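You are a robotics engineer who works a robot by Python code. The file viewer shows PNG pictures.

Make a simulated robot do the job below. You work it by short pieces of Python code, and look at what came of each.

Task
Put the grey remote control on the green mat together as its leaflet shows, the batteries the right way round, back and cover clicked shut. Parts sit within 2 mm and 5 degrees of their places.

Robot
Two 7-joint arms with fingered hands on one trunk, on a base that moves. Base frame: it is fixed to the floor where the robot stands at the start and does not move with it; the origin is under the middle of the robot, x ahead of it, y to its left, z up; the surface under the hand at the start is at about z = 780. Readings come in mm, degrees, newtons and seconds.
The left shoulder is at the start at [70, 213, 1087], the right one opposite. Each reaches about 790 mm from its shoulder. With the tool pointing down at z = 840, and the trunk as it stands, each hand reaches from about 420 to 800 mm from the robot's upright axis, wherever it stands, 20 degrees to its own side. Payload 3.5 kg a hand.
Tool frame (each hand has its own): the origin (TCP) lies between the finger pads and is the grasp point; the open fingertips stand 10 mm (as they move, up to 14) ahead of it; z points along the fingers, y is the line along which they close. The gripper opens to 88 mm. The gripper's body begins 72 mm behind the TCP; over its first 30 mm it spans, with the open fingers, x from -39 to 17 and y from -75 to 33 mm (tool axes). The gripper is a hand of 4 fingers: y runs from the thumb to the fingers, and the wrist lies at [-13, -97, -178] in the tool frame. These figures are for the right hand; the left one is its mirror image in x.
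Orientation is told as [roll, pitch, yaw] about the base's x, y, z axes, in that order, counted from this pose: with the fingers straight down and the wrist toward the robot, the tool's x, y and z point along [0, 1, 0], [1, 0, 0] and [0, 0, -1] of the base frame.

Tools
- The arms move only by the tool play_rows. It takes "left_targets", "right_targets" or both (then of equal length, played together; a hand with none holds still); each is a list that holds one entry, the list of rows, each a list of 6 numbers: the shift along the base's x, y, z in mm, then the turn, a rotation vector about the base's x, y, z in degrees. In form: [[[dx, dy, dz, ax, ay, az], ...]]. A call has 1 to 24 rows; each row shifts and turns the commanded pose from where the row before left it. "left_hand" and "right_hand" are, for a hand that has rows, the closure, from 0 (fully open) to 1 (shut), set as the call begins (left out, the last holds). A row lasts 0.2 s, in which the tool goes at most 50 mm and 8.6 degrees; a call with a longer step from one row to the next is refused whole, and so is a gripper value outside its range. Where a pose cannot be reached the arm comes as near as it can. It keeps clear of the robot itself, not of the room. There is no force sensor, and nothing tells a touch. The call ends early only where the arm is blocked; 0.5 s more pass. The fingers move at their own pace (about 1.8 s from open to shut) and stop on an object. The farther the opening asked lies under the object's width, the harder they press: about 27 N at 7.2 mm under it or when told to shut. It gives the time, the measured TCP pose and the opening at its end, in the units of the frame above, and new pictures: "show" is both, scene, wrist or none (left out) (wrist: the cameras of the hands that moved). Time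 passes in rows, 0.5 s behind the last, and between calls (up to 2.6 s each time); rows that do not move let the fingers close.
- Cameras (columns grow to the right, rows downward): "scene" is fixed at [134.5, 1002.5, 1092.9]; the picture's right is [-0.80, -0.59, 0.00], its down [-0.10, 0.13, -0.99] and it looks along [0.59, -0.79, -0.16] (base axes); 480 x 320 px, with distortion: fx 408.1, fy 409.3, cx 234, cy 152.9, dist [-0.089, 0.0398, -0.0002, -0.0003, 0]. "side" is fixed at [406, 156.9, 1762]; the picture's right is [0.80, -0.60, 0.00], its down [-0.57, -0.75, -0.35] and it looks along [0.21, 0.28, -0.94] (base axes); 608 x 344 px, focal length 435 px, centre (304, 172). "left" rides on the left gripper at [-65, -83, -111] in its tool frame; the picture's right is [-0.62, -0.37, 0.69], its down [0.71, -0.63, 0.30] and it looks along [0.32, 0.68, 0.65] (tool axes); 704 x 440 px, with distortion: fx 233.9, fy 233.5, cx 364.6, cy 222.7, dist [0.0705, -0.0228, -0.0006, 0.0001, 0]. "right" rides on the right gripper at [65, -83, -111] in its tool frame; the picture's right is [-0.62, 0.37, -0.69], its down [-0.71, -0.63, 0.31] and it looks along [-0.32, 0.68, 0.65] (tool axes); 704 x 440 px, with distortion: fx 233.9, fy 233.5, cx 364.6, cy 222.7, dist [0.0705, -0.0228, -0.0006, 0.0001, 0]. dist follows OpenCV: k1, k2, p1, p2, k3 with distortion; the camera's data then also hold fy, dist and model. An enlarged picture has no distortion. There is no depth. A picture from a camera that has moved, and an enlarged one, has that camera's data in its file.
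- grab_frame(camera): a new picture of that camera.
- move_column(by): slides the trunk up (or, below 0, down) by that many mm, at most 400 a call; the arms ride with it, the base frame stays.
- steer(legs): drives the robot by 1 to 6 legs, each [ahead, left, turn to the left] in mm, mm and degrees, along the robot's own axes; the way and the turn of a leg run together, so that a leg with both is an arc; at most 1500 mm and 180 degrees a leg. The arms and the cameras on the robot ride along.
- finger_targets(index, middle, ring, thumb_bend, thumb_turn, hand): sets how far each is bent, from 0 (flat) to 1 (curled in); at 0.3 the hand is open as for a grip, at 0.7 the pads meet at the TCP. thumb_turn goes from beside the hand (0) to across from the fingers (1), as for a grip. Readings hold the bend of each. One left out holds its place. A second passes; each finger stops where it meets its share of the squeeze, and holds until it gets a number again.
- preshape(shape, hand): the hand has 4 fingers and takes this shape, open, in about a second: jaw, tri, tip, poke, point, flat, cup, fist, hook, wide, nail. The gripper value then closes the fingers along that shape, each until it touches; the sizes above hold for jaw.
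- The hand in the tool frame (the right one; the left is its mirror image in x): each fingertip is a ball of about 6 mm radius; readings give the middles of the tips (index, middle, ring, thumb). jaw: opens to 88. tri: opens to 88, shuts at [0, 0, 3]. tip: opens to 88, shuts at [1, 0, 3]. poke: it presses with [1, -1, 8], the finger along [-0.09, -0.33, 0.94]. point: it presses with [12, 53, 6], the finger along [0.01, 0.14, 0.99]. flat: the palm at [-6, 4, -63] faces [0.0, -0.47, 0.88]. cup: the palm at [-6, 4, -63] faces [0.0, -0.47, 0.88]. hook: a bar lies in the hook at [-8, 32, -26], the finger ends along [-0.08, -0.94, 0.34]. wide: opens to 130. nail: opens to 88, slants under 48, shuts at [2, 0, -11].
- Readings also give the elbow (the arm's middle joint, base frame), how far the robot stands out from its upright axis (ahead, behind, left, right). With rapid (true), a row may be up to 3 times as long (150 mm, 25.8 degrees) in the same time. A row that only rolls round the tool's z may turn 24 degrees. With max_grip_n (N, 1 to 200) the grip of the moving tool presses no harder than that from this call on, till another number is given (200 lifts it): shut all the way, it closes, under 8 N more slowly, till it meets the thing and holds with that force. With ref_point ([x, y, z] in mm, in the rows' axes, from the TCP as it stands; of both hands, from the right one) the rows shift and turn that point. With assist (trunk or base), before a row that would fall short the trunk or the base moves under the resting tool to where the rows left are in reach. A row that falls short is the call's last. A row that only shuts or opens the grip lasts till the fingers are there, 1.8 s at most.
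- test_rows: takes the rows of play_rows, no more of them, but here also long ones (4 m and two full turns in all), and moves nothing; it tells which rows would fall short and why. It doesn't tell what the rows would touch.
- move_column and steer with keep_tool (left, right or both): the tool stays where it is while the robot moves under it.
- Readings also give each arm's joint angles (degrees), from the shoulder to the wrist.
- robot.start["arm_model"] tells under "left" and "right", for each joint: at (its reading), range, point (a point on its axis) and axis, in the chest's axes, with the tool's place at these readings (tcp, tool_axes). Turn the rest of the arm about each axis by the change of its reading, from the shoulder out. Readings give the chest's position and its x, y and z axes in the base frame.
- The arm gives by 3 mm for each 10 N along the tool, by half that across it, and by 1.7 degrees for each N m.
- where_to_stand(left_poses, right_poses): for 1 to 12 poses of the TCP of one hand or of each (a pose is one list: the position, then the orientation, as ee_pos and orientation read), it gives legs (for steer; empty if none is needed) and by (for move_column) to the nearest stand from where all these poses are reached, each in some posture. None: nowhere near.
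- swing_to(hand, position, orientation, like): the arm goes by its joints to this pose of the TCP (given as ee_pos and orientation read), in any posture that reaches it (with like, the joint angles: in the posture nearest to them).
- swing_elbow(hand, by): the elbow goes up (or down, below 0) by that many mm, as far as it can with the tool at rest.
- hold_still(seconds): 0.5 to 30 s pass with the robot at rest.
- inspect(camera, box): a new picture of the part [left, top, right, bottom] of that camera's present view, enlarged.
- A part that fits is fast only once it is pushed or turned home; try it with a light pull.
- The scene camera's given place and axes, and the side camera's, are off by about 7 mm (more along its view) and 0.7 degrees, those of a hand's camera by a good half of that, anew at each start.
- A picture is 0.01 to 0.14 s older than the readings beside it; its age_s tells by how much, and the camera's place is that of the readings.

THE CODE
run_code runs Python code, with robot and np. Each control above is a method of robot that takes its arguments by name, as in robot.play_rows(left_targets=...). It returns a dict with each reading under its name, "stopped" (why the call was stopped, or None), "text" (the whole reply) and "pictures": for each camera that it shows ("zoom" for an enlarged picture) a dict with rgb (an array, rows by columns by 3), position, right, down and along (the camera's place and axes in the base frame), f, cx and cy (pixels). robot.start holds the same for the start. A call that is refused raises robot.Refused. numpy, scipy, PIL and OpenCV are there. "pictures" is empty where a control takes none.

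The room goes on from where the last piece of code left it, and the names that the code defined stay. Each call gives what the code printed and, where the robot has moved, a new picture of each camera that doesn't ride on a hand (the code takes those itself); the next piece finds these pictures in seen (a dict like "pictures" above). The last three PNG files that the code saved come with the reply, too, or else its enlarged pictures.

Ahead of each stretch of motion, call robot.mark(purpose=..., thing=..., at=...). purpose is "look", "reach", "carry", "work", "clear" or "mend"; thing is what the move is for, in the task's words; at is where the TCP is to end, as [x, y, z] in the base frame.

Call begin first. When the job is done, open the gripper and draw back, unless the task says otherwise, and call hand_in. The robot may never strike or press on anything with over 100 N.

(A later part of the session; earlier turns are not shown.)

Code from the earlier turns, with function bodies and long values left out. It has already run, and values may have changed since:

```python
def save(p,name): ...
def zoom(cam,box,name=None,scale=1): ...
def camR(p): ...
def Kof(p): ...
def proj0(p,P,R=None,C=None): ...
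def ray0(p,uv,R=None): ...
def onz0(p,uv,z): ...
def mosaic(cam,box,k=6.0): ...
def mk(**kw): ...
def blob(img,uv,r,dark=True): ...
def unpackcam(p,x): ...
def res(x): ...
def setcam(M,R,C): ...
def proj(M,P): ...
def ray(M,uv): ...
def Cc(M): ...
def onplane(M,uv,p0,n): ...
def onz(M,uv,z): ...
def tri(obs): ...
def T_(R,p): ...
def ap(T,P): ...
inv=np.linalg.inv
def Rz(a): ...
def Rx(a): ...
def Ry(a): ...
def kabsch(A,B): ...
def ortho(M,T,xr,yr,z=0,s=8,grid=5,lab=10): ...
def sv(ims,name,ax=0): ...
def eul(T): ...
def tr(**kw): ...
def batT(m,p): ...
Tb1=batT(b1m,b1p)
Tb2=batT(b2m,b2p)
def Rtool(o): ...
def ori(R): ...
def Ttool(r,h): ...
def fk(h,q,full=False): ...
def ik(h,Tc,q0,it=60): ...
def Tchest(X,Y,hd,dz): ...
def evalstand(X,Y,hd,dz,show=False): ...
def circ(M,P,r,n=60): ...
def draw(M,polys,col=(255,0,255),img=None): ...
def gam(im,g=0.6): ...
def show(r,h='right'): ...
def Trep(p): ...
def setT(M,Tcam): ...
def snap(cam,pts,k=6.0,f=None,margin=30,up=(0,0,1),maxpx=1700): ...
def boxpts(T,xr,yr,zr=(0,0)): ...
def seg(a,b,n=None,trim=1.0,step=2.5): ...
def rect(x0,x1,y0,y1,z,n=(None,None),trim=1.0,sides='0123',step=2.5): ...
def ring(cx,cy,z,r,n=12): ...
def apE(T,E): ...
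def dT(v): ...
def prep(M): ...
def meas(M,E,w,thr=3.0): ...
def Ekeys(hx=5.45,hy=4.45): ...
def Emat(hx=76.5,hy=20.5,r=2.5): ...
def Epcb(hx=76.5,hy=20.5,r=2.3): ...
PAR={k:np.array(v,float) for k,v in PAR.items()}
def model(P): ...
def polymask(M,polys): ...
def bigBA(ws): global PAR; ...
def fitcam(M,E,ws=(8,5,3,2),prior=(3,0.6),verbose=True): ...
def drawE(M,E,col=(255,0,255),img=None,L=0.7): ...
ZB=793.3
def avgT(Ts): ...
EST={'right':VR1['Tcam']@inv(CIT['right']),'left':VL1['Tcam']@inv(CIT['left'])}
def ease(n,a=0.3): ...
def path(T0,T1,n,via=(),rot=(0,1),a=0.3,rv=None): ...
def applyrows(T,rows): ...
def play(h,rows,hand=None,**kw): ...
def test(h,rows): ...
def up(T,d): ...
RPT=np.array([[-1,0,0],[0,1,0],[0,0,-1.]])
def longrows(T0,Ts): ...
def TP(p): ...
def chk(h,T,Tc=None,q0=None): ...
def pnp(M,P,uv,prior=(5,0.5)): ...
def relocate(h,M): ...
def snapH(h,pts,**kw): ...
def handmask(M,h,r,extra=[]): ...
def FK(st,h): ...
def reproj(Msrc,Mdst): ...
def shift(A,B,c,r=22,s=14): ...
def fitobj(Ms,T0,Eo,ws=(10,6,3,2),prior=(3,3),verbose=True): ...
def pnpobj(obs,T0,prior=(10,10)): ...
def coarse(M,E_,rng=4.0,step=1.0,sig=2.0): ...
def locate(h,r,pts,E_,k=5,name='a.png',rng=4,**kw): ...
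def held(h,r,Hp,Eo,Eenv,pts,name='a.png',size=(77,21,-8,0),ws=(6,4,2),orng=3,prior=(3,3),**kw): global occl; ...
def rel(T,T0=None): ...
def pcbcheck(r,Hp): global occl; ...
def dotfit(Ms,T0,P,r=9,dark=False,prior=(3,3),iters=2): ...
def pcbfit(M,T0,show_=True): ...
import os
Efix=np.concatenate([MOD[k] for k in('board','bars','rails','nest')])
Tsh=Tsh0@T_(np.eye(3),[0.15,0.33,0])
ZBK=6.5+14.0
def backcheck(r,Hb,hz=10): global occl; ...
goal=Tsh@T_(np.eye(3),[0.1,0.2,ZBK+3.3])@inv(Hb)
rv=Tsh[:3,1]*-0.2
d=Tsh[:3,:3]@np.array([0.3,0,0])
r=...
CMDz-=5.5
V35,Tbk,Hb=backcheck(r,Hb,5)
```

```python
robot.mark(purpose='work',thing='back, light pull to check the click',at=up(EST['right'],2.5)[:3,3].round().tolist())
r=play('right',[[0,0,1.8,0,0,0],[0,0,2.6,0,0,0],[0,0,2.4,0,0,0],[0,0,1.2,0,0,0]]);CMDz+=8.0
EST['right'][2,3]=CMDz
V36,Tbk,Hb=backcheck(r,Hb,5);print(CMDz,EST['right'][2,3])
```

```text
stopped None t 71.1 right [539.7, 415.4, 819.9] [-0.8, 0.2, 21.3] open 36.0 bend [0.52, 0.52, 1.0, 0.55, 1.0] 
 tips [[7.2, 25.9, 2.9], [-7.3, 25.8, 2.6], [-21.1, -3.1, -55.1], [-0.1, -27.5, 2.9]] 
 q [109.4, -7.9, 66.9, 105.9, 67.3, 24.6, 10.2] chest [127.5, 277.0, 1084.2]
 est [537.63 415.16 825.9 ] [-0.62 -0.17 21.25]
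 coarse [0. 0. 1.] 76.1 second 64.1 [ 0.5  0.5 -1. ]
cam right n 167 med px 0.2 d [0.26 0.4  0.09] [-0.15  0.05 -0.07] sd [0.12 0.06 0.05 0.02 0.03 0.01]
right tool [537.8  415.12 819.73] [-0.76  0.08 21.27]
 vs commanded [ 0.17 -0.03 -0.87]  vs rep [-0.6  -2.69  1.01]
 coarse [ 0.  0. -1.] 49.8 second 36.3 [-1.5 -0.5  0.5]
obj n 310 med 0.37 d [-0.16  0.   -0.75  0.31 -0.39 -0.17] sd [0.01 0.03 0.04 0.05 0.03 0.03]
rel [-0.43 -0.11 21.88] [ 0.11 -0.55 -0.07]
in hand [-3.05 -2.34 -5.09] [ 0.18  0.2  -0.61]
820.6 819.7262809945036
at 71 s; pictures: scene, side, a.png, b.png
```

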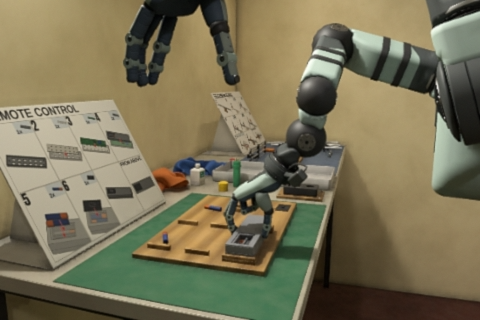

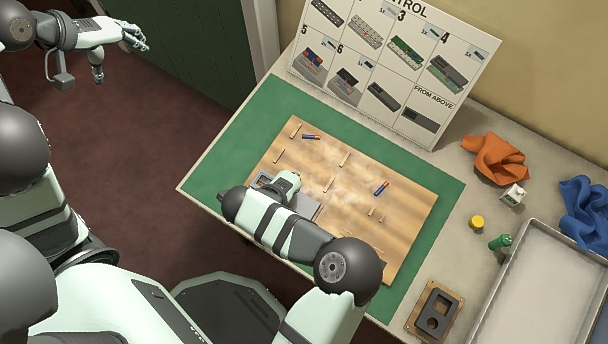

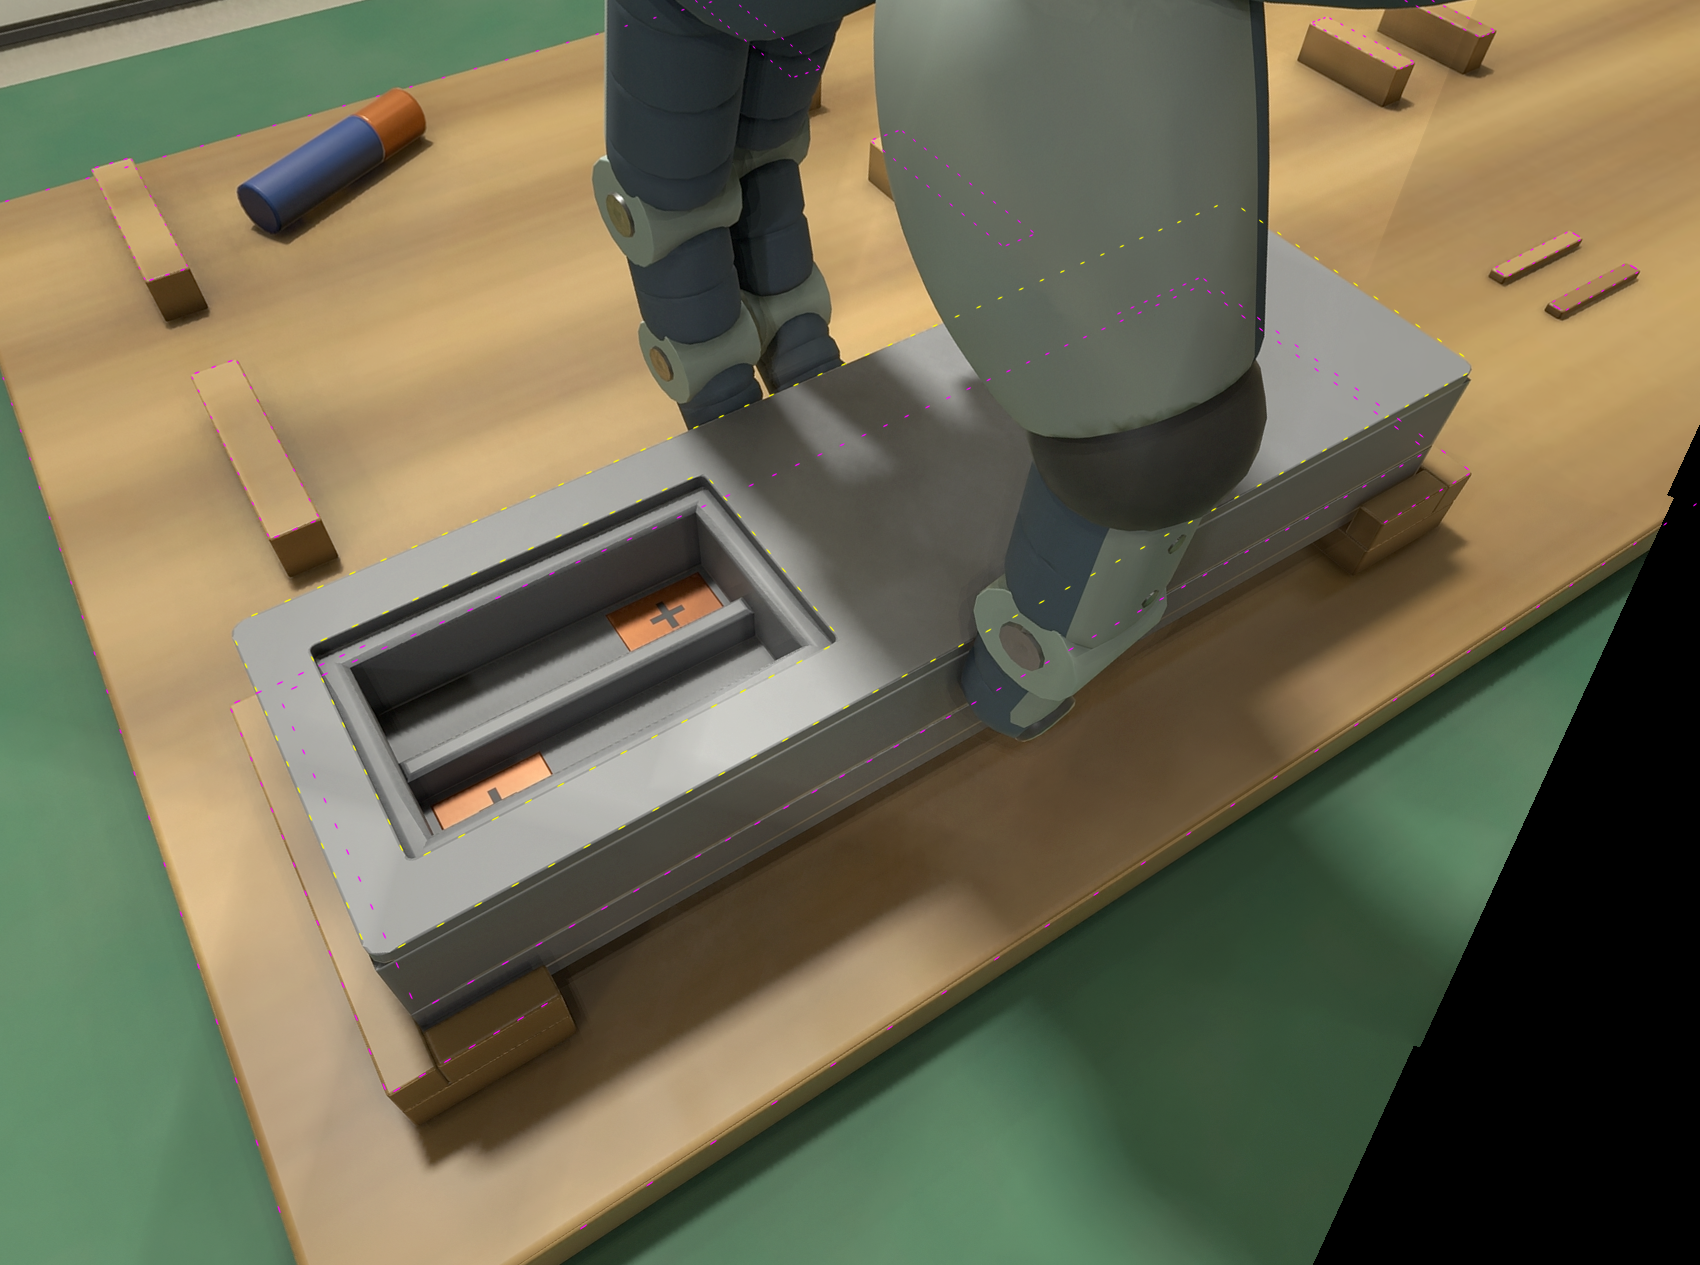

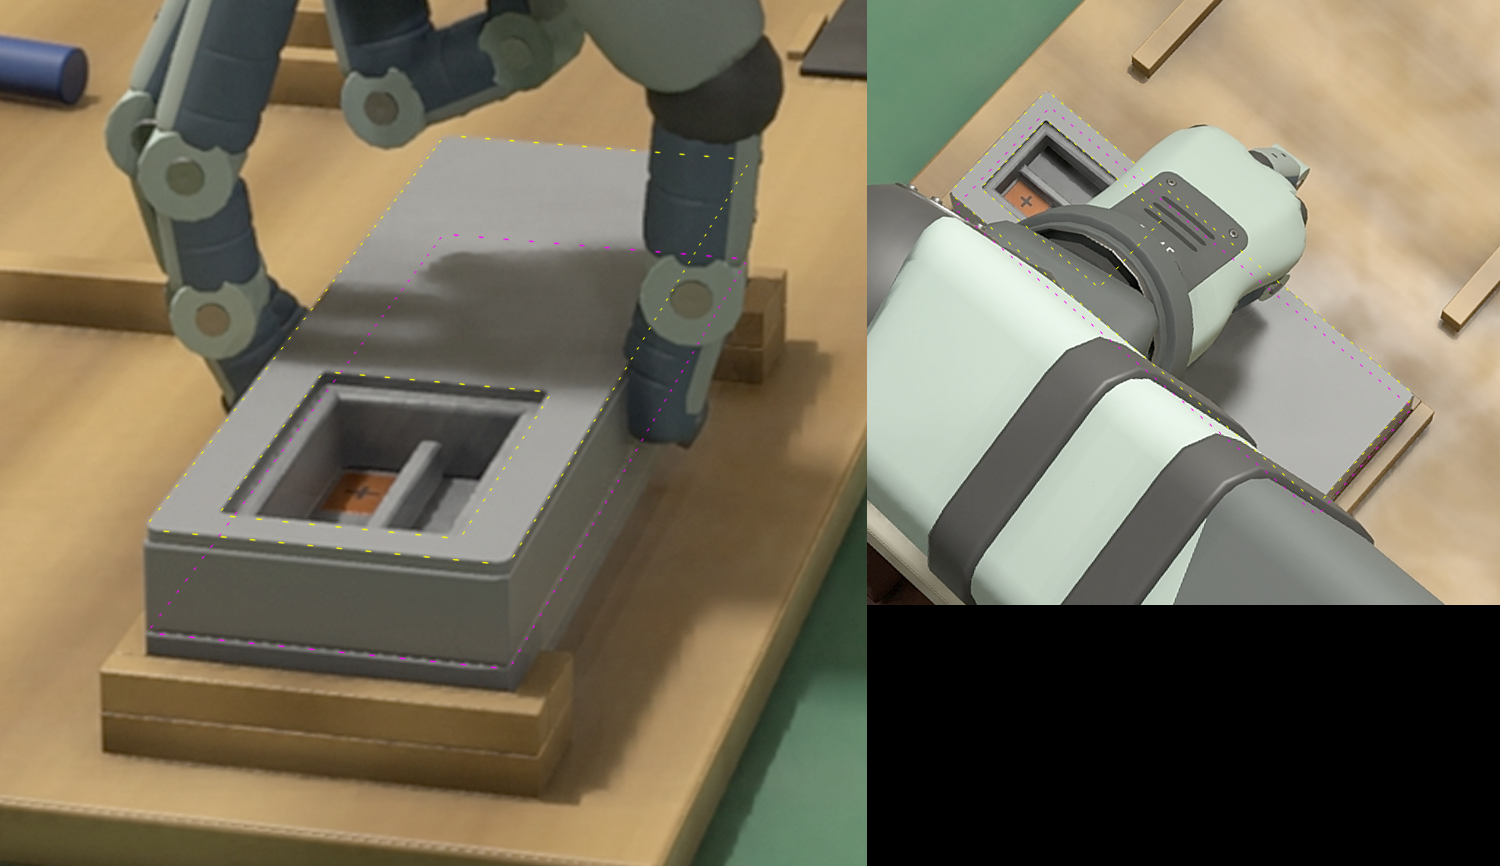

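```python
r=play('right',[[0,0,-1.2,0,0,0],[0,0,-1.0,0,0,0]])
robot.mark(purpose='clear',thing='back',at=up(EST['right'],30)[:3,3].round().tolist())
r=play('right',[[0]*6,[0,0,0.5,0,0,0],[0,0,5,0,0,0],[0,0,12,0,0,0],[0,0,11,0,0,0],[0,0,4,0,0,0]],hand=0.36)
robot.mark(purpose='reach',thing='first battery',at=[677,495,795])
r=robot.preshape(shape='nail',hand='right');show(r)
Hn=Tb1@T_(RPT,[0,0,22]);print(Hn[:3,3],ori(Hn[:3,:3]))
rows=path(EST['right'],Hn,12,via=[Hn[:3,3]+[-20,-10,35]])
test('right',rows)
r=play('right',rows,hand=0.765,max_grip_n=200)
V37=locate('right',r,boxpts(Tb1,(-70,60),(-75,40),(-5,25)),Efix)
print(ap(inv(Tb1),V37['tips']))
C9=snap('scene',boxpts(Tb1,(-25,25),(-35,35),(-6,50)),f=9000);sv(draw(C9,[circ(C9,t,6) for t in V37['tips'][[0,3]]],(0,255,255),img=gam(C9['rgb'],.6)),'b.png')
```

```text
stopped None t 71.9 right [538.6, 415.9, 817.0] [-0.8, 0.2, 21.3] open 36.0 bend [0.52, 0.52, 1.0, 0.55, 1.0] 
 tips [[7.2, 25.9, 2.9], [-7.3, 25.8, 2.6], [-21.1, -3.1, -55.1], [-0.1, -27.5, 2.9]] 
 q [109.2, -8.0, 66.7, 105.9, 67.2, 24.9, 10.3] chest [127.5, 277.0, 1084.3]
 est [537.8  415.12 817.53] [-0.76  0.08 21.27]
stopped None t 74.4 right [539.2, 416.4, 850.6] [-0.7, -0.1, 21.2] open 56.4 bend [0.44, 0.44, 0.95, 0.45, 0.99] 
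 tips [[7.3, 33.9, 4.1], [-7.0, 34.8, 4.3], [-21.4, -6.6, -45.3], [0.9, -35.0, 2.8]] 
 q [113.5, -6.5, 70.1, 107.6, 69.0, 20.7, 10.7] chest [127.3, 276.9, 1084.3]
 est [537.8  415.12 850.03] [-0.76  0.08 21.27]
stopped None t 75.3 right [539.2, 416.7, 850.6] [-0.7, 0.0, 21.2] open 75.8 bend [0.31, 0.9, 0.95, 0.35, 0.98] 
 tips [[1.2, 49.6, 2.5], [-7.7, -1.7, -36.4], [-21.4, -6.6, -45.3], [0.2, -49.1, 1.1]] 
 q [113.5, -6.5, 70.1, 107.5, 69.0, 20.6, 10.6] chest [127.3, 277.0, 1084.3]
[676.75 495.29 820.75] [ 0.    0.   48.04]
every row is in reach
right fingertips at the last pose, as now bent (base frame): [[712.0, 533.0, 818.0], [681.0, 489.0, 858.0], [690.0, 477.0, 866.0], [645.0, 459.0, 820.0]]
stopped None t 78.5 right [678.2, 496.2, 819.8] [0.2, 0.4, 47.9] open 21.5 bend [0.71, 0.93, 0.95, 0.5, 1.0] 
 tips [[2.2, 17.4, -10.7], [-8.7, -2.5, -39.9], [-20.9, -6.2, -47.5], [2.0, -16.8, -11.4]] 
 q [101.4, -11.3, 57.6, 59.8, 34.6, -3.5, -48.0] chest [128.5, 277.1, 1087.6]
 est [676.75 495.29 820.75] [-0.    0.   48.04]
 coarse [ 1.   0.  -1.5] 61.7 second 48.4 [ 2.5  1.  -3. ]
cam right n 107 med px 0.22 d [ 0.12  0.04 -0.26] [-0.03 -0.    0.01] sd [0.17 0.06 0.07 0.02 0.05 0.01]
right tool [675.86 495.26 821.97] [ 0.25  0.36 48.04]
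 vs commanded [-0.89 -0.04  1.22]  vs rep [-2.3  -1.02  1.2 ]
[[ -2.8   16.84  33.83]
 [  8.23  -2.87  63.1 ]
 [ 20.46  -6.53  70.67]
 [ -2.59 -17.35  34.74]]
at 78 s; pictures: scene, side, a.png, b.png
```

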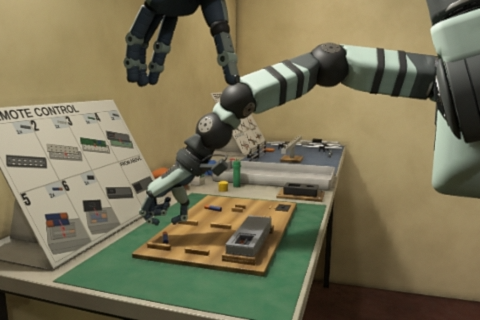

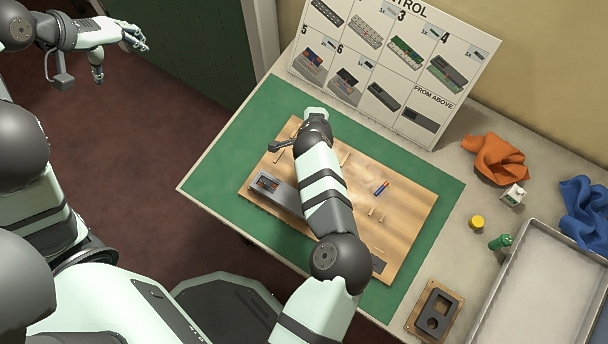

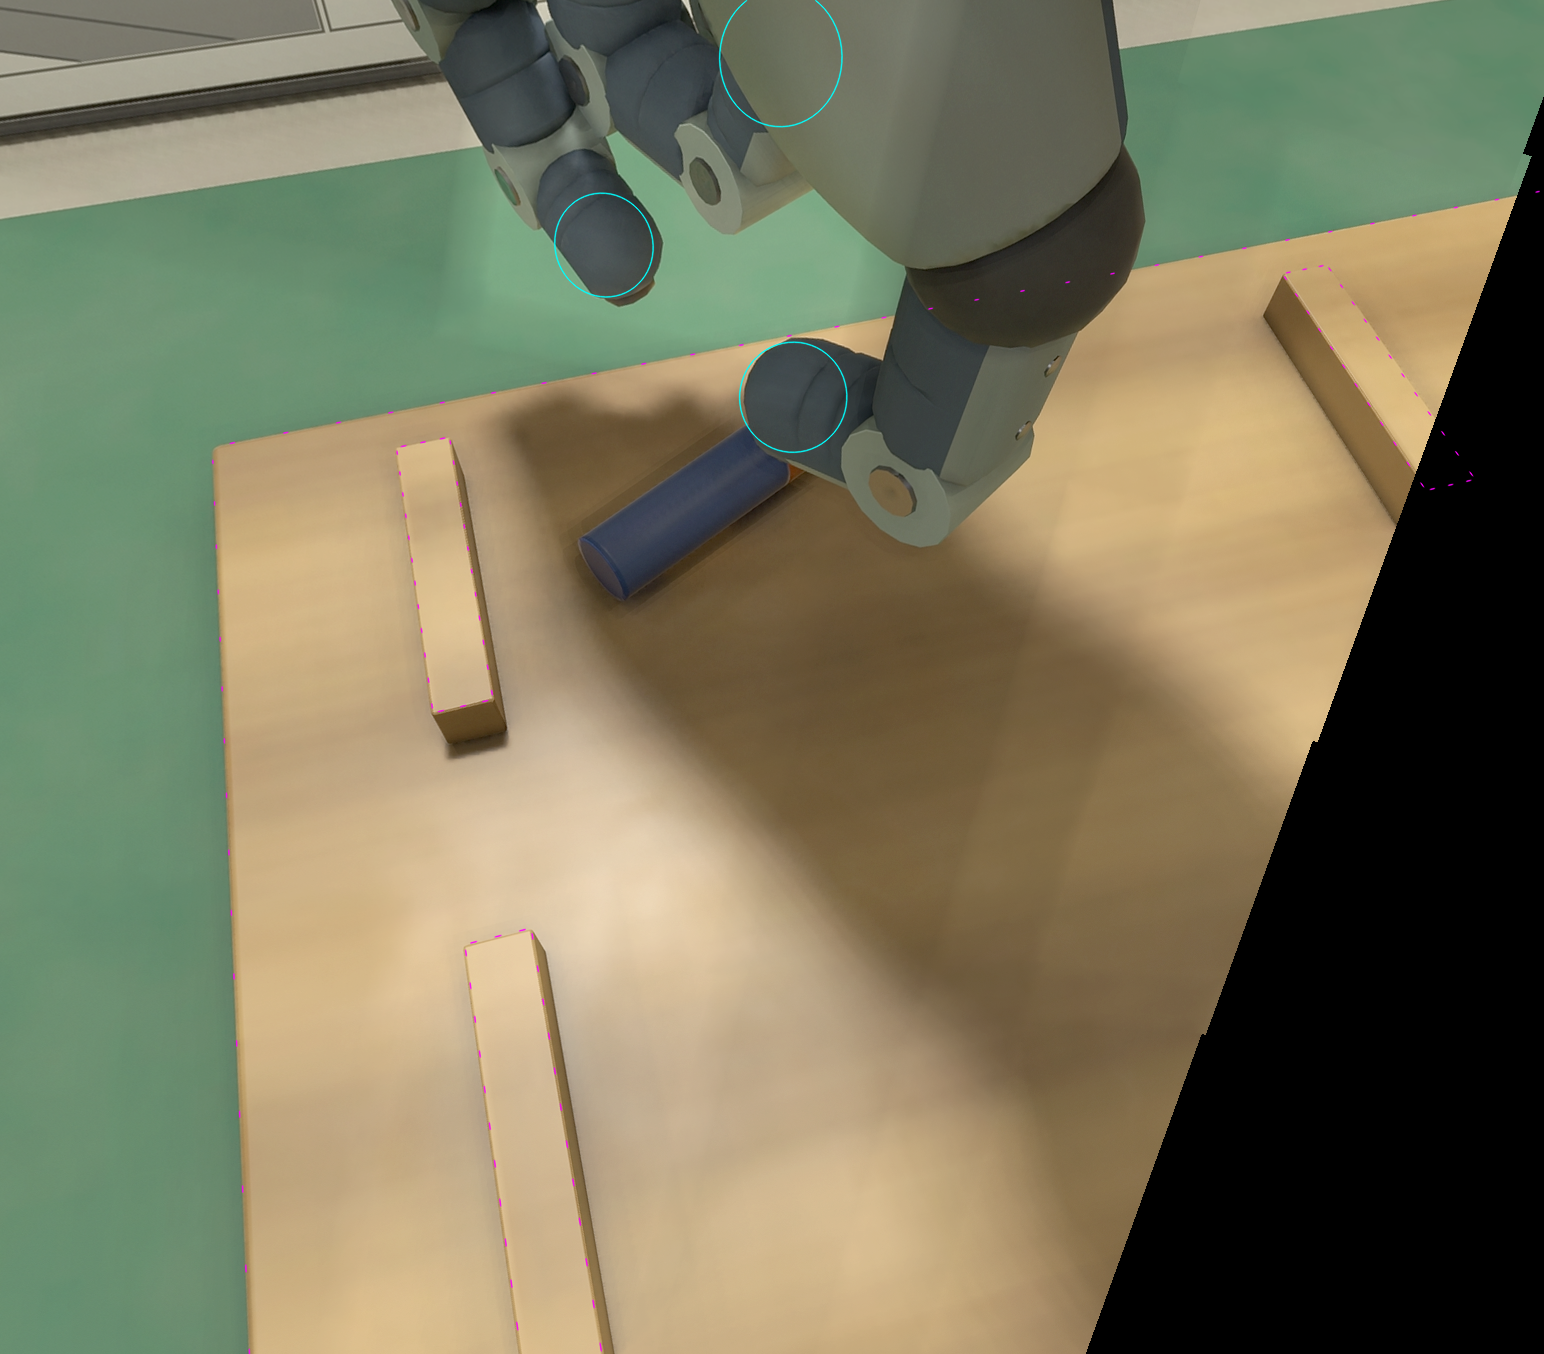

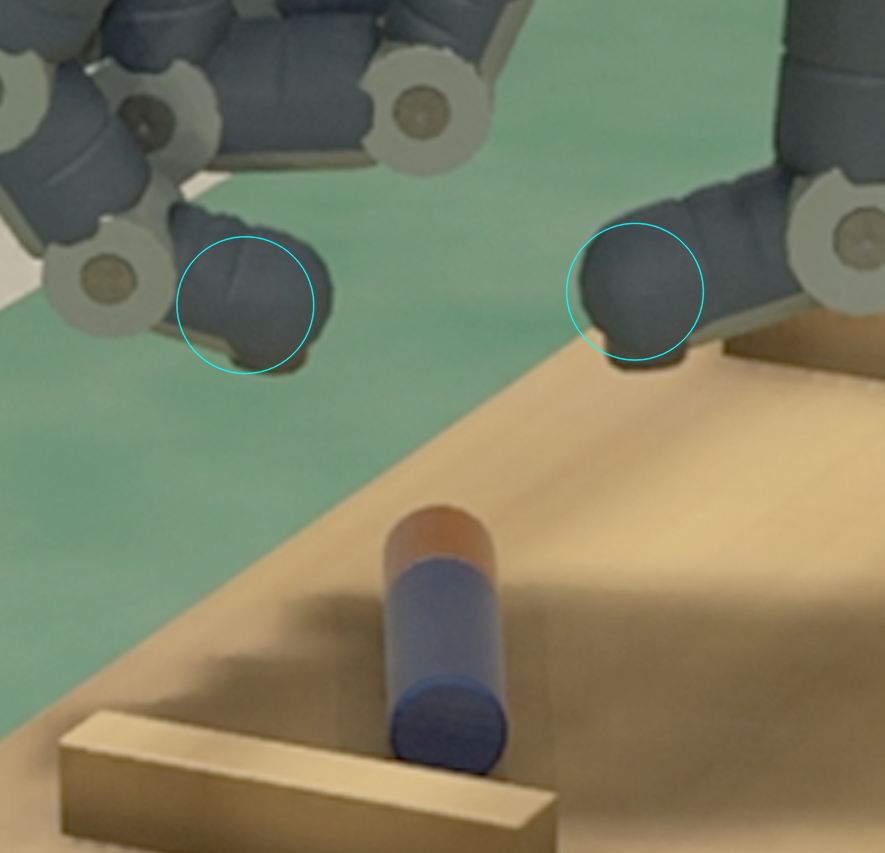

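```python
import inspect as _i
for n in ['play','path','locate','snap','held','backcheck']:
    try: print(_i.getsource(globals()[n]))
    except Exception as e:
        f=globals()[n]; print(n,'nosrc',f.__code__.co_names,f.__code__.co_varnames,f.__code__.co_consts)
pts=boxpts(Tb1,(-45,45),(-45,45),(-6,50))
Ms=snap('scene',pts,k=6); Md=snap('side',pts,k=6)
print(type(Ms),Ms.keys())
Mh=snapH('right',boxpts(Tb1,(-40,40),(-40,40),(-6,40)),k=5)
print(Mh.keys())
```

```text
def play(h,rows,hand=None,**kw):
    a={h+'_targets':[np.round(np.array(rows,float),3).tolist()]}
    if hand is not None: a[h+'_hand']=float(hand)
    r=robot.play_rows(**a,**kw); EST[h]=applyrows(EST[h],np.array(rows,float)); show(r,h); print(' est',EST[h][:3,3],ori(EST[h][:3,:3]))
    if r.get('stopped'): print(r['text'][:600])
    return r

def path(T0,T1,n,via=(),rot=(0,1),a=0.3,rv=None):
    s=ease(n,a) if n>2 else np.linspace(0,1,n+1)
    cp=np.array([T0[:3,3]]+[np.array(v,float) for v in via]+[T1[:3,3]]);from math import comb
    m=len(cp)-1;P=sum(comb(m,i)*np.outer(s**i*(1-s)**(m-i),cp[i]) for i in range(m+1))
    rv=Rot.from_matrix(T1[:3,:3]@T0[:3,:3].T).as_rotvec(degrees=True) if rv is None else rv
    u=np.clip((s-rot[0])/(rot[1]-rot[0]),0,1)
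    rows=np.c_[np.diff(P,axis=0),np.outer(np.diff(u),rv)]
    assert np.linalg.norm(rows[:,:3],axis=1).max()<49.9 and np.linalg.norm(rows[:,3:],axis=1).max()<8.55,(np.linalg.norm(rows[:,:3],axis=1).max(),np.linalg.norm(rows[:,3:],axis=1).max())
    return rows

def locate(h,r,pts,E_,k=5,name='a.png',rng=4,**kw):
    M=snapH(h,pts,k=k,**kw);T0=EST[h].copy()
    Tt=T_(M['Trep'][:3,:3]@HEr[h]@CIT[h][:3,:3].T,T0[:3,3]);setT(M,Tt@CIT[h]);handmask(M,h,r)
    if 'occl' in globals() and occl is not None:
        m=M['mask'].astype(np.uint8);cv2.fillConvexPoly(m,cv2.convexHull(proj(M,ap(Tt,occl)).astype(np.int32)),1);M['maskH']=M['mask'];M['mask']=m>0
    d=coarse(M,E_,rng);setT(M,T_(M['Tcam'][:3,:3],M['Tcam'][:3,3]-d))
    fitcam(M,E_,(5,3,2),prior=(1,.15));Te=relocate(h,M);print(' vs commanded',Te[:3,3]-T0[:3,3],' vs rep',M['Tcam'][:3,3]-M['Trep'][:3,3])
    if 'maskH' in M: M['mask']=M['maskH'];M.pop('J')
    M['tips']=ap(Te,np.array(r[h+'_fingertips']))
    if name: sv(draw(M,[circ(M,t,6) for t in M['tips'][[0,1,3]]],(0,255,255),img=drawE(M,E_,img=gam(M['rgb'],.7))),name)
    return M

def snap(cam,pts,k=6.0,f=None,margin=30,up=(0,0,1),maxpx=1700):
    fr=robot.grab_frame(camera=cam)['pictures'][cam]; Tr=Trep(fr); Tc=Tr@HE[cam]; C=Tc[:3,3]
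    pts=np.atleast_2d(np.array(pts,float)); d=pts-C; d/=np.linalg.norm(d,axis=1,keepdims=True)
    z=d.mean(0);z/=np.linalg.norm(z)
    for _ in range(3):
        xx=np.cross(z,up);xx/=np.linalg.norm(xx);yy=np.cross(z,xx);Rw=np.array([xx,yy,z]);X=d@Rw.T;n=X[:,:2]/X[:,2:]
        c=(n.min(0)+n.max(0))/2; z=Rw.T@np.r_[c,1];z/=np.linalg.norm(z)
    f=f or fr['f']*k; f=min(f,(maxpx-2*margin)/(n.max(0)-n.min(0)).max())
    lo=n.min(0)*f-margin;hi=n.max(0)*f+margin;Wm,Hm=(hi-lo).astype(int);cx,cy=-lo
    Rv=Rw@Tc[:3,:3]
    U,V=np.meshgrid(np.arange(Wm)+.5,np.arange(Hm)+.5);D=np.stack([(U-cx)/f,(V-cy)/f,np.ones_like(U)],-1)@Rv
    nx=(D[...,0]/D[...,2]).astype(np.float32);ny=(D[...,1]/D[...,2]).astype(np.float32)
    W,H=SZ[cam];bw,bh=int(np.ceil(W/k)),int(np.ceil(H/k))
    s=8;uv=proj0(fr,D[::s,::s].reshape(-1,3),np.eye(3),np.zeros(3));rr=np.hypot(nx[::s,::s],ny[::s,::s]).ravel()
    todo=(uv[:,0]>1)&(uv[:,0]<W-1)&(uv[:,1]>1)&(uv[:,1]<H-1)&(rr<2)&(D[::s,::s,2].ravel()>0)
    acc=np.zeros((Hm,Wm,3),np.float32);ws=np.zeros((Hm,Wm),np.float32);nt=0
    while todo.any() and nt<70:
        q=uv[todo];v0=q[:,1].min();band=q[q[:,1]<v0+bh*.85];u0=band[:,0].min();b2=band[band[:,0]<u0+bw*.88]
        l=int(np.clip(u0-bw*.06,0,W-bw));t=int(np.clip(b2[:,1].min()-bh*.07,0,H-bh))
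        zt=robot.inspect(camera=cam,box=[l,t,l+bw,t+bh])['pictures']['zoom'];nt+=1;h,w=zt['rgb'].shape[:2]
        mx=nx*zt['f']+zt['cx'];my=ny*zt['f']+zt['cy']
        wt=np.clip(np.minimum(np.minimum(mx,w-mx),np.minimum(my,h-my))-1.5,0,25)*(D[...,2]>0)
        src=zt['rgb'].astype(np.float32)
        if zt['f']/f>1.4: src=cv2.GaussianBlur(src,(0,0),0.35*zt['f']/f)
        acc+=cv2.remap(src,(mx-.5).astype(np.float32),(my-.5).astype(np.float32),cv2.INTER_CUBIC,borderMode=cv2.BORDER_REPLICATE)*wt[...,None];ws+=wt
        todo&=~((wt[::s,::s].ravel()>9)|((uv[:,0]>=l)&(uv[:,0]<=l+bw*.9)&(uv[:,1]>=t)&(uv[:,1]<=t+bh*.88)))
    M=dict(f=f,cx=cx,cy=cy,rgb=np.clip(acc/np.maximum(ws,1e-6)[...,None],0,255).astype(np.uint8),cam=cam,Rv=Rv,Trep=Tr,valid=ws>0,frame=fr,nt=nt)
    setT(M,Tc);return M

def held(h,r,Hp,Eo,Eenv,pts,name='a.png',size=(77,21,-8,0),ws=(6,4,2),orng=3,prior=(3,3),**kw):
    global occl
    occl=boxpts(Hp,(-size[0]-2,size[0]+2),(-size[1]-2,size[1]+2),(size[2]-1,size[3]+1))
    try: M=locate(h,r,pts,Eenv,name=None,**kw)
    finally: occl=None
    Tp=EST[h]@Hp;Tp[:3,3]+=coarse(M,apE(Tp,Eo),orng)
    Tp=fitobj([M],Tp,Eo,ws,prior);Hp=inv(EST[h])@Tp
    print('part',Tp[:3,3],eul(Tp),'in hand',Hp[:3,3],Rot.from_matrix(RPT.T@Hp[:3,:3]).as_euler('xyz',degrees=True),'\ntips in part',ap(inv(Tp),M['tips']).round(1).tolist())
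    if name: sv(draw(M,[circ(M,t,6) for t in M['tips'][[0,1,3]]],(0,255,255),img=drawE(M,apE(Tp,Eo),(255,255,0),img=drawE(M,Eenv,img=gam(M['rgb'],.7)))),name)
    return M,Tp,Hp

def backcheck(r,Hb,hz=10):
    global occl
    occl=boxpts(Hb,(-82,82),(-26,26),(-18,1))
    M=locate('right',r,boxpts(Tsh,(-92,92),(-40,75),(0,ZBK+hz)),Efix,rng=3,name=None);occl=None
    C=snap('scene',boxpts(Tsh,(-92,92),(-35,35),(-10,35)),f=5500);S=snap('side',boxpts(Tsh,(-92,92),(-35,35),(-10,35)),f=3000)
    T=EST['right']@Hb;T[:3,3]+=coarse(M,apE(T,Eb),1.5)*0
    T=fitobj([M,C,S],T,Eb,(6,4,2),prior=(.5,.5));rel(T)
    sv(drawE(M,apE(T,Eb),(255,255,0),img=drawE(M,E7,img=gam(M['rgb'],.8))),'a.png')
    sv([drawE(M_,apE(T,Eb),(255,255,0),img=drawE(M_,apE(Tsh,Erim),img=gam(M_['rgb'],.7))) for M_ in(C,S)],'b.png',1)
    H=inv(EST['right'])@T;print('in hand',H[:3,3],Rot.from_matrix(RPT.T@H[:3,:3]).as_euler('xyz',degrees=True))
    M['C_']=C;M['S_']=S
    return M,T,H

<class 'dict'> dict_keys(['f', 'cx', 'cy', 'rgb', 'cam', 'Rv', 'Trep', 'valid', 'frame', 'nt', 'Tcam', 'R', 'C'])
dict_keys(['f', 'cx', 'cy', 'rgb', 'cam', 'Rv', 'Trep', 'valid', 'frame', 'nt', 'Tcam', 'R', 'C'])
at 78 s; pictures: 1817_zoom.png, 1818_zoom.png, 1819_zoom.png
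```

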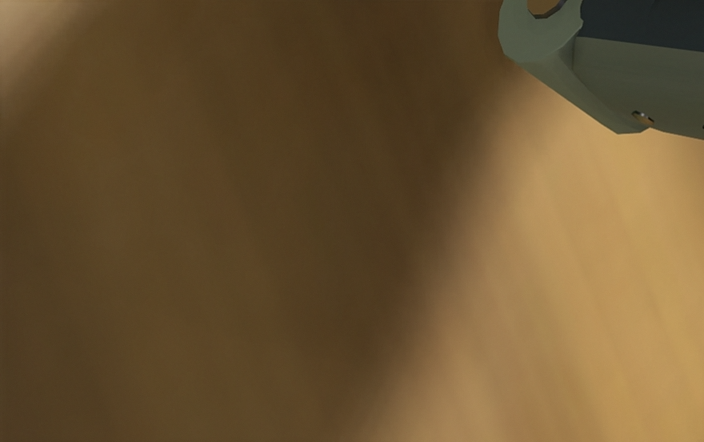

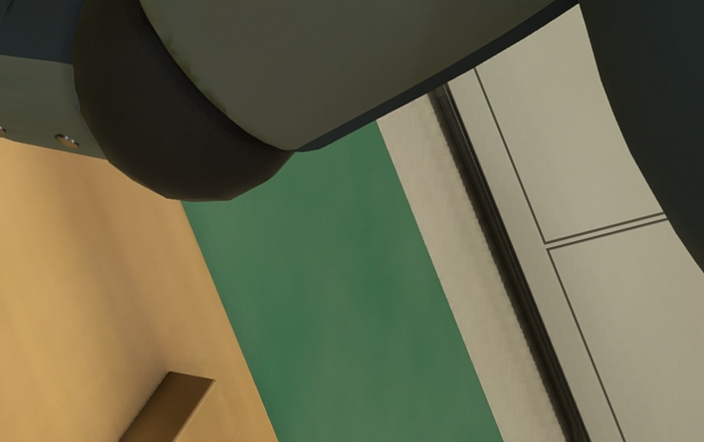

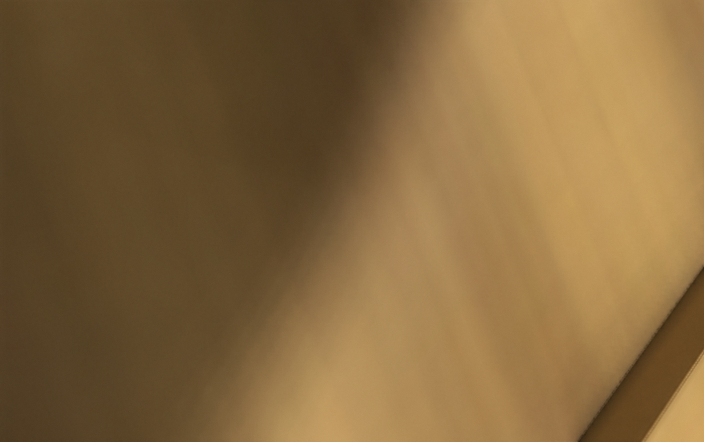

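```python
def cylE(T,L=44.5,R=5.25,n=24):
    a=np.linspace(0,2*np.pi,n+1)
    return [ap(T,np.c_[np.full(n+1,s*L/2),R*np.cos(a),R*np.sin(a)]) for s in(-1,1)]
def ov(M,T,tips=None,g=.7):
    im=gam(M['rgb'],g)
    im=draw(M,cylE(T),(255,0,255),img=im)
    if tips is not None: im=draw(M,[circ(M,t,6) for t in tips],(0,255,255),img=im)
    return im
tips=ap(EST['right'],np.array(last['right_fingertips']))[[0,3]]
print(ap(inv(Tb1),tips))
sv(ov(Mh,Tb1,tips),'a.png');sv(ov(Ms,Tb1,tips),'b.png');sv(ov(Md,Tb1,tips),'c.png')
```

```text
[[ -2.8   16.84  33.83]
 [ -2.59 -17.35  34.74]]
Traceback (most recent call last):
  File "code77", line 11, in <module>
    sv(ov(Mh,Tb1,tips),'a.png');sv(ov(Ms,Tb1,tips),'b.png');sv(ov(Md,Tb1,tips),'c.png')
       ~~^^^^^^^^^^^^^
  File "code77", line 6, in ov
    im=draw(M,cylE(T),(255,0,255),img=im)
  File "code17", line 9, in draw
    for q in polys: cv2.polylines(im,[np.round((np.array(q)-0.5)*16).astype(np.int32)],False,col,1,cv2.LINE_AA,4)
                    ~~~~~~~~~~~~~^^^^^^^^^^^^^^^^^^^^^^^^^^^^^^^^^^^^^^^^^^^^^^^^^^^^^^^^^^^^^^^^^^^^^^^^^^^^^^^^
cv2.error: OpenCV(4.12.0) /io/opencv/modules/imgproc/src/drawing.cpp:2458: error: (-215:Assertion failed) p.checkVector(2, CV_32S) >= 0 in function 'polylines'
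at 78 s; pictures: none, as the robot has not moved
```

```python
def ov(M,T,tips=None,g=.7):
    im=gam(M['rgb'],g)
    im=draw(M,[proj(M,q) for q in cylE(T)],(255,0,255),img=im)
    if tips is not None: im=draw(M,[circ(M,t,6) for t in tips],(0,255,255),img=im)
    return im
sv(ov(Mh,Tb1,tips),'a.png');sv(ov(Ms,Tb1,tips),'b.png');sv(ov(Md,Tb1,tips),'c.png')
```

```text
at 78 s; pictures: a.png, b.png, c.png
```

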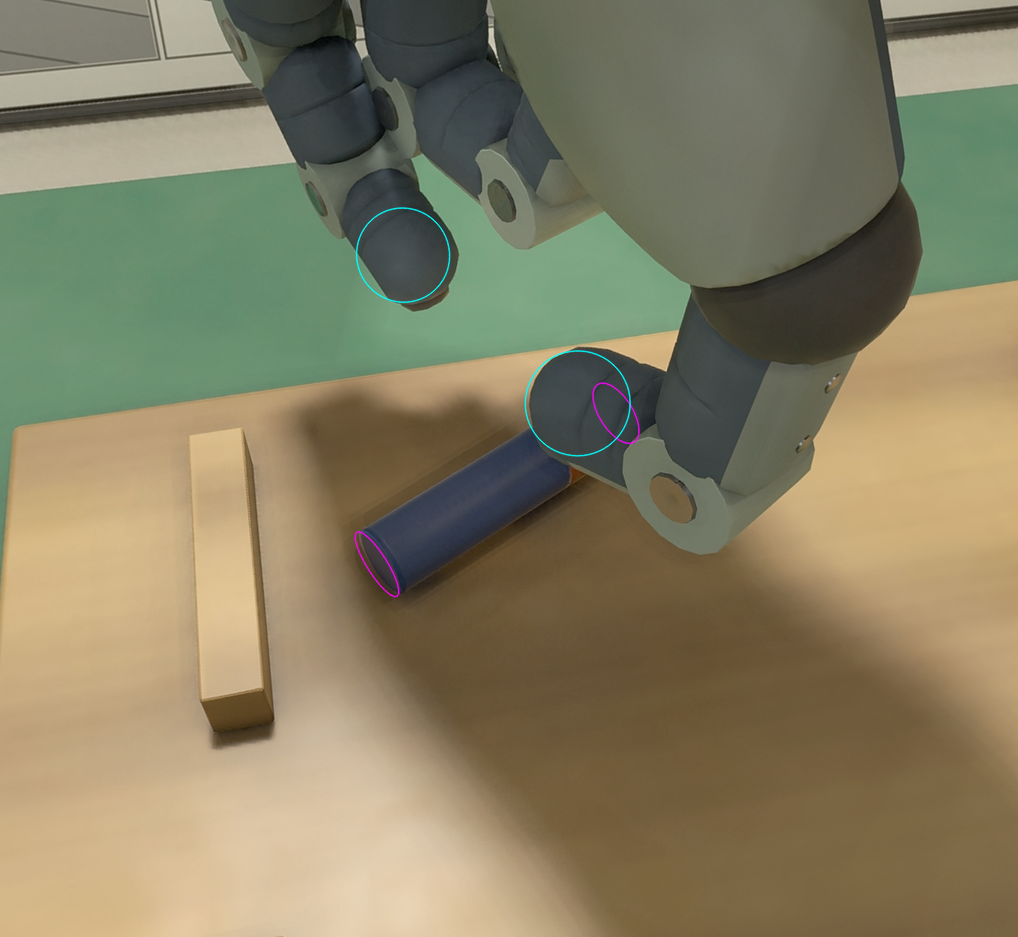

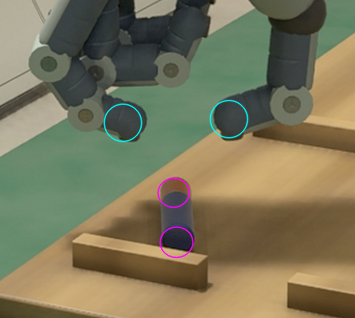

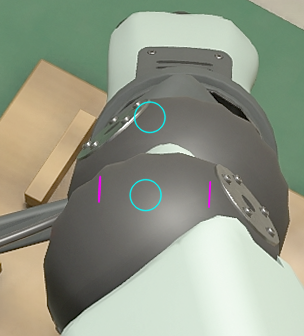

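```python
print(PAR)
print(type(Efix),len(Efix))
try:
    P=np.array([e[0] for e in Efix]) if isinstance(Efix,list) else Efix[0]
    Q=ap(inv(Tb1),P); m=(abs(Q[:,0])<45)&(abs(Q[:,1])<60)&(Q[:,2]>-4.5)
    print(Q[m].round(1)[::4])
except Exception as e: print(e)
```

```text
{'bd': array([199.75, 119.67]), 'bar': array([-170.78, -163.23,  -32.9 ,  -25.27,   60.21,  103.91,  -13.73,   29.94,    9.48]), 'e': array([83.18, 88.71, -7.69, 17.86,  9.31]), 'rl': array([ 50.22,  73.64, 130.15, 153.65, -65.08, -62.06, -77.64, -74.76,   2.44]), 'nest': array([-183.84, -179.3 , -165.06,  -32.59,  -18.4 ,  -12.34, -100.64,  -43.05,   12.68]), 'key': array([5.39, 4.4 ]), 'rim': array([79.74, 23.94,  6.48]), 'm': array([76.55, 20.55,  2.45]), 'p': array([76.49, 20.48,  2.33]), 'bk': array([ 79.92,  23.92, -73.23, -21.  ,  16.02]), 'cv': array([25.75, 15.41]), 'Tbd': array([-0.,  0.,  0.,  0.,  0., -0.]), 'Tsh': array([ 0.41, -0.34, -0.09, -0.13,  0.01,  0.02]), 'Tmat': array([ 0.23, -0.47, -0.02, -0.02,  0.13,  0.1 ]), 'Tpcb': array([ 0.1 , -0.1 , -0.31,  0.38, -0.26, -0.08]), 'Tb': array([ 0.25, -0.4 ,  0.24, -0.95, -0.24,  0.04]), 'Tcv': array([ 0.81,  0.43,  0.02, -0.05, -0.79,  0.02])}
<class 'numpy.ndarray'> 452
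matmul: Input operand 1 has a mismatch in its core dimension 0, with gufunc signature (n?,k),(k,m?)->(n?,m?) (size 3 is different from 6)
at 78 s; pictures: none, as the robot has not moved
```

```python
print(Efix.shape,Efix[:2])
Q=ap(inv(Tb1),Efix[:,:3]); m=(abs(Q[:,0])<50)&(abs(Q[:,1])<70)&(Q[:,2]>-4.5)
print(Q[m].round(1)[::3].tolist())
Q=ap(inv(Tb2),Efix[:,:3]); m=(abs(Q[:,0])<50)&(abs(Q[:,1])<70)&(Q[:,2]>-4.5)
print(Q[m].round(1)[::3].tolist())
```

```text
(452, 6) [[456.99 486.5  793.54   0.35  -0.94  -0.  ]
 [459.84 478.99 793.54   0.35  -0.94  -0.  ]]
[[-48.6, -7.3, 4.3], [-43.1, -4.7, 4.3], [-37.9, 5.4, 4.3], [-32.6, 15.5, 4.3], [-27.4, 25.6, 4.3], [-28.6, 31.6, 4.3], [-34.1, 29.0, 4.3], [-39.4, 18.9, 4.3], [-44.6, 8.8, 4.3], [-49.8, -1.3, 4.3]]
[[-49.4, -20.5, 4.1], [-42.1, -17.9, 4.1], [-44.0, -13.7, 4.1], [-46.6, -48.3, 4.1], [-36.8, -46.1, 4.1], [-36.8, -41.5, 4.1], [-44.6, -42.2, 4.1]]
at 78 s; pictures: none, as the robot has not moved
```

```python
G=Tb1@T_(RPT,[2.1,0.0,0]); G[2,3]=ZB+7.0-11.05
print(G[:3,3],ori(G[:3,:3]))
robot.mark(purpose='reach',thing='first battery',at=G[:3,3].round(1).tolist())
r=play('right',path(EST['right'],G,6))
M=locate('right',r,boxpts(Tb1,(-60,45),(-45,60),(-6,15)),Efix,name=None)
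tips=M['tips'][[0,3]];print(ap(inv(Tb1),tips),tips[:,2]-ZB)
Ms=snap('scene',boxpts(Tb1,(-25,25),(-45,45),(-6,25)),f=6000)
sv(ov(M,Tb1,tips),'a.png');sv(ov(Ms,Tb1,tips),'b.png')
```

```text
[678.31 493.89 789.25] [ 0.    0.   48.04]
stopped None t 80.0 right [680.9, 494.7, 788.3] [0.0, 0.1, 48.0] open 21.5 bend [0.71, 0.93, 0.95, 0.5, 1.0] 
 tips [[2.2, 17.4, -10.7], [-8.7, -2.5, -39.9], [-20.9, -6.2, -47.5], [2.0, -16.8, -11.4]] 
 q [97.3, -11.9, 55.0, 57.6, 31.4, -1.7, -49.1] chest [128.6, 277.0, 1087.6]
 est [678.31 493.89 789.25] [ 0.    0.   48.04]
 coarse [-0.5  0.5 -0.5] 33.8 second 27.0 [-1.5 -0.5  1. ]
cam right n 60 med px 0.21 d [ 0.7   0.34 -0.18] [-0.02 -0.19 -0.03] sd [0.17 0.14 0.13 0.05 0.06 0.07]
right tool [679.16 493.73 789.25] [ 0.19  0.02 48.11]
 vs commanded [ 0.85 -0.16 -0.  ]  vs rep [ 0.01 -1.58  0.73]
[[  0.65  17.85   1.2 ]
 [  0.9  -16.35   1.91]] [6.65 7.36]
at 80 s; pictures: scene, side, a.png, b.png
```

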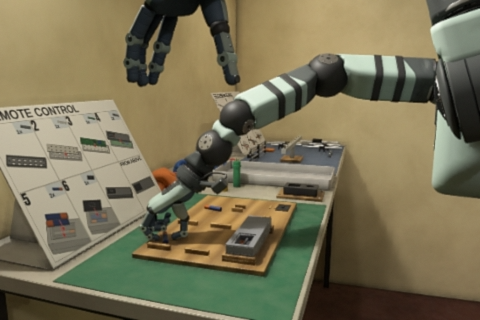

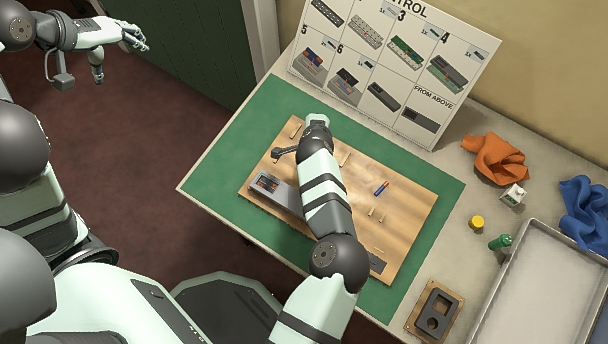

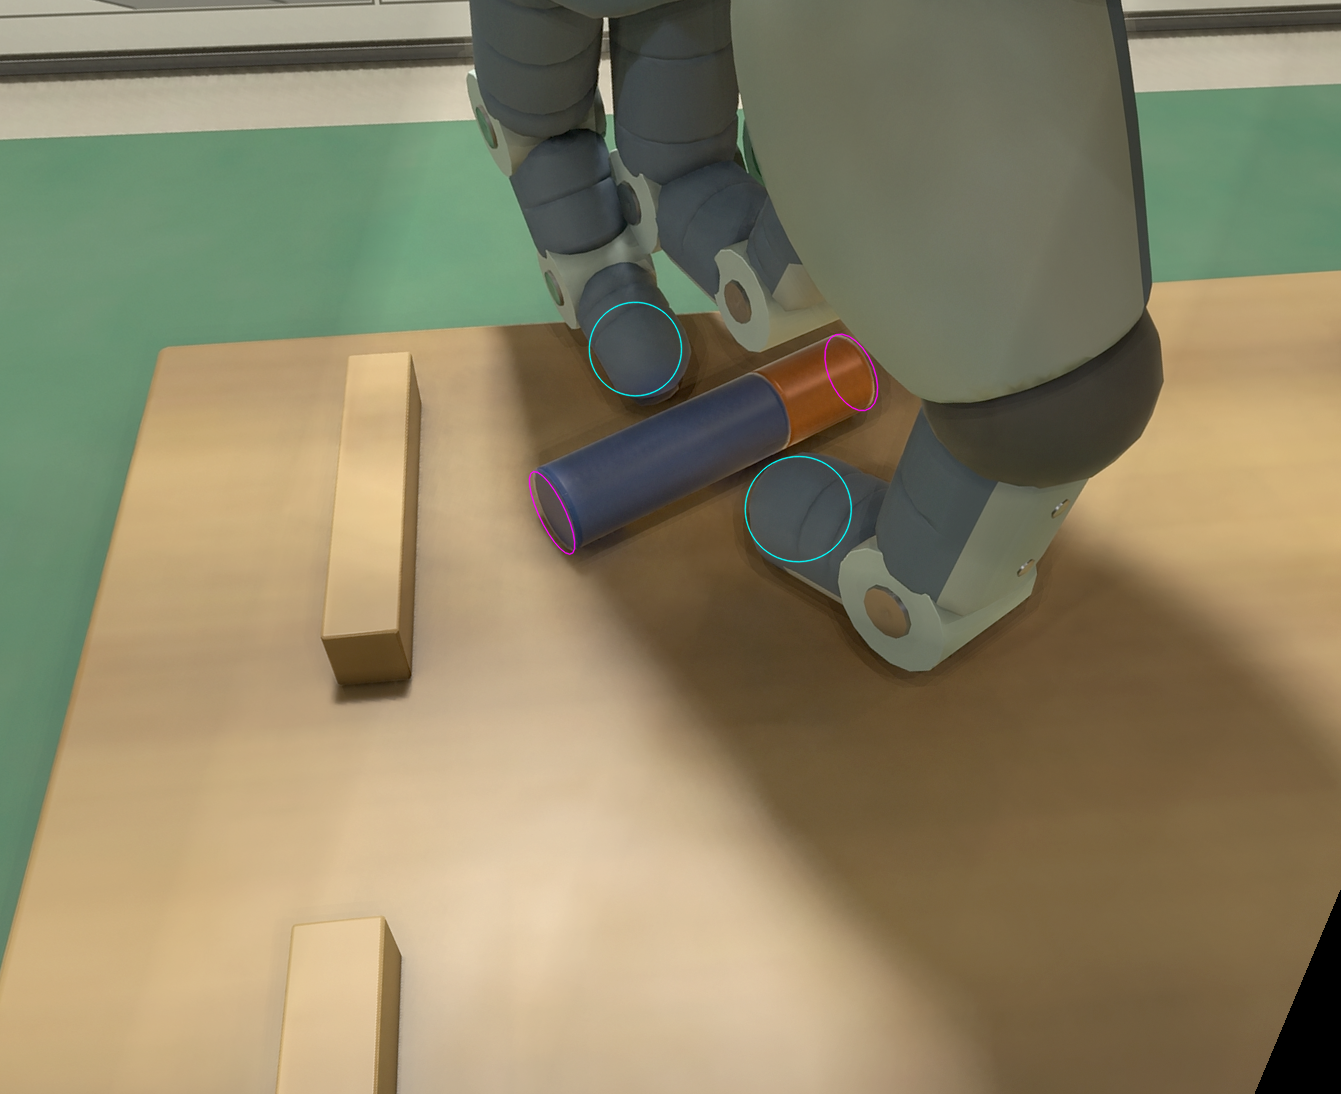

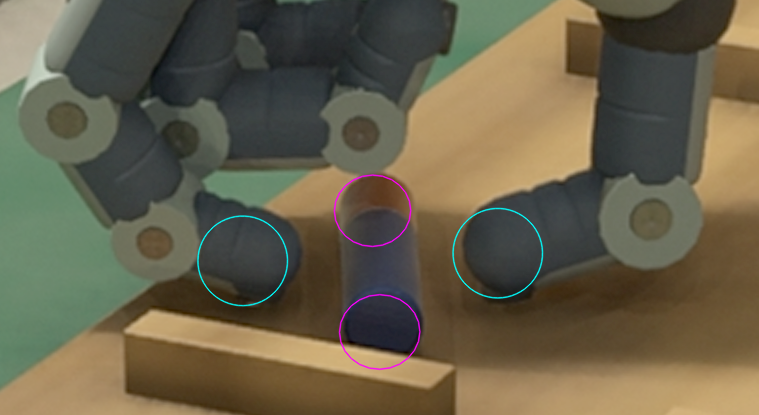

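```python
r=play('right',[[0,0,-0.5,0,0,0],[0]*6,[0]*6],hand=1.0,max_grip_n=5)
M=locate('right',r,boxpts(Tb1,(-60,45),(-45,60),(-6,15)),Efix,name=None)
tips=M['tips'][[0,3]];print(ap(inv(Tb1),tips),tips[:,2]-ZB)
Ms=snap('scene',boxpts(Tb1,(-25,25),(-45,45),(-6,25)),f=6000)
sv(ov(M,Tb1,tips),'a.png');sv(ov(Ms,Tb1,tips),'b.png')
```

```text
stopped None t 81.6 right [680.8, 493.3, 786.2] [0.1, 0.1, 48.0] open 6.0 bend [0.74, 0.97, 0.98, 0.5, 1.0] 
 tips [[2.4, 7.5, -10.0], [-7.0, -2.2, -43.3], [-21.7, -6.2, -50.5], [2.5, -10.7, -12.4]] 
 q [97.3, -12.0, 55.0, 57.7, 31.4, -1.7, -49.0] chest [128.5, 276.9, 1087.5]
 est [679.16 493.73 788.75] [ 0.19  0.02 48.11]
 coarse [1.  0.5 0. ] 31.4 second 27.0 [-0.5 -0.5  1.5]
cam right n 58 med px 0.18 d [ 0.36  0.17 -0.42] [0.03 0.04 0.05] sd [0.19 0.15 0.17 0.06 0.06 0.07]
right tool [678.58 493.47 788.4 ] [ 0.18 -0.18 48.01]
 vs commanded [-0.58 -0.26 -0.35]  vs rep [-0.39 -2.03 -0.13]
[[  0.21   7.34  -0.32]
 [  0.11 -10.87   2.02]] [5.13 7.47]
at 82 s; pictures: scene, side, a.png, b.png
```

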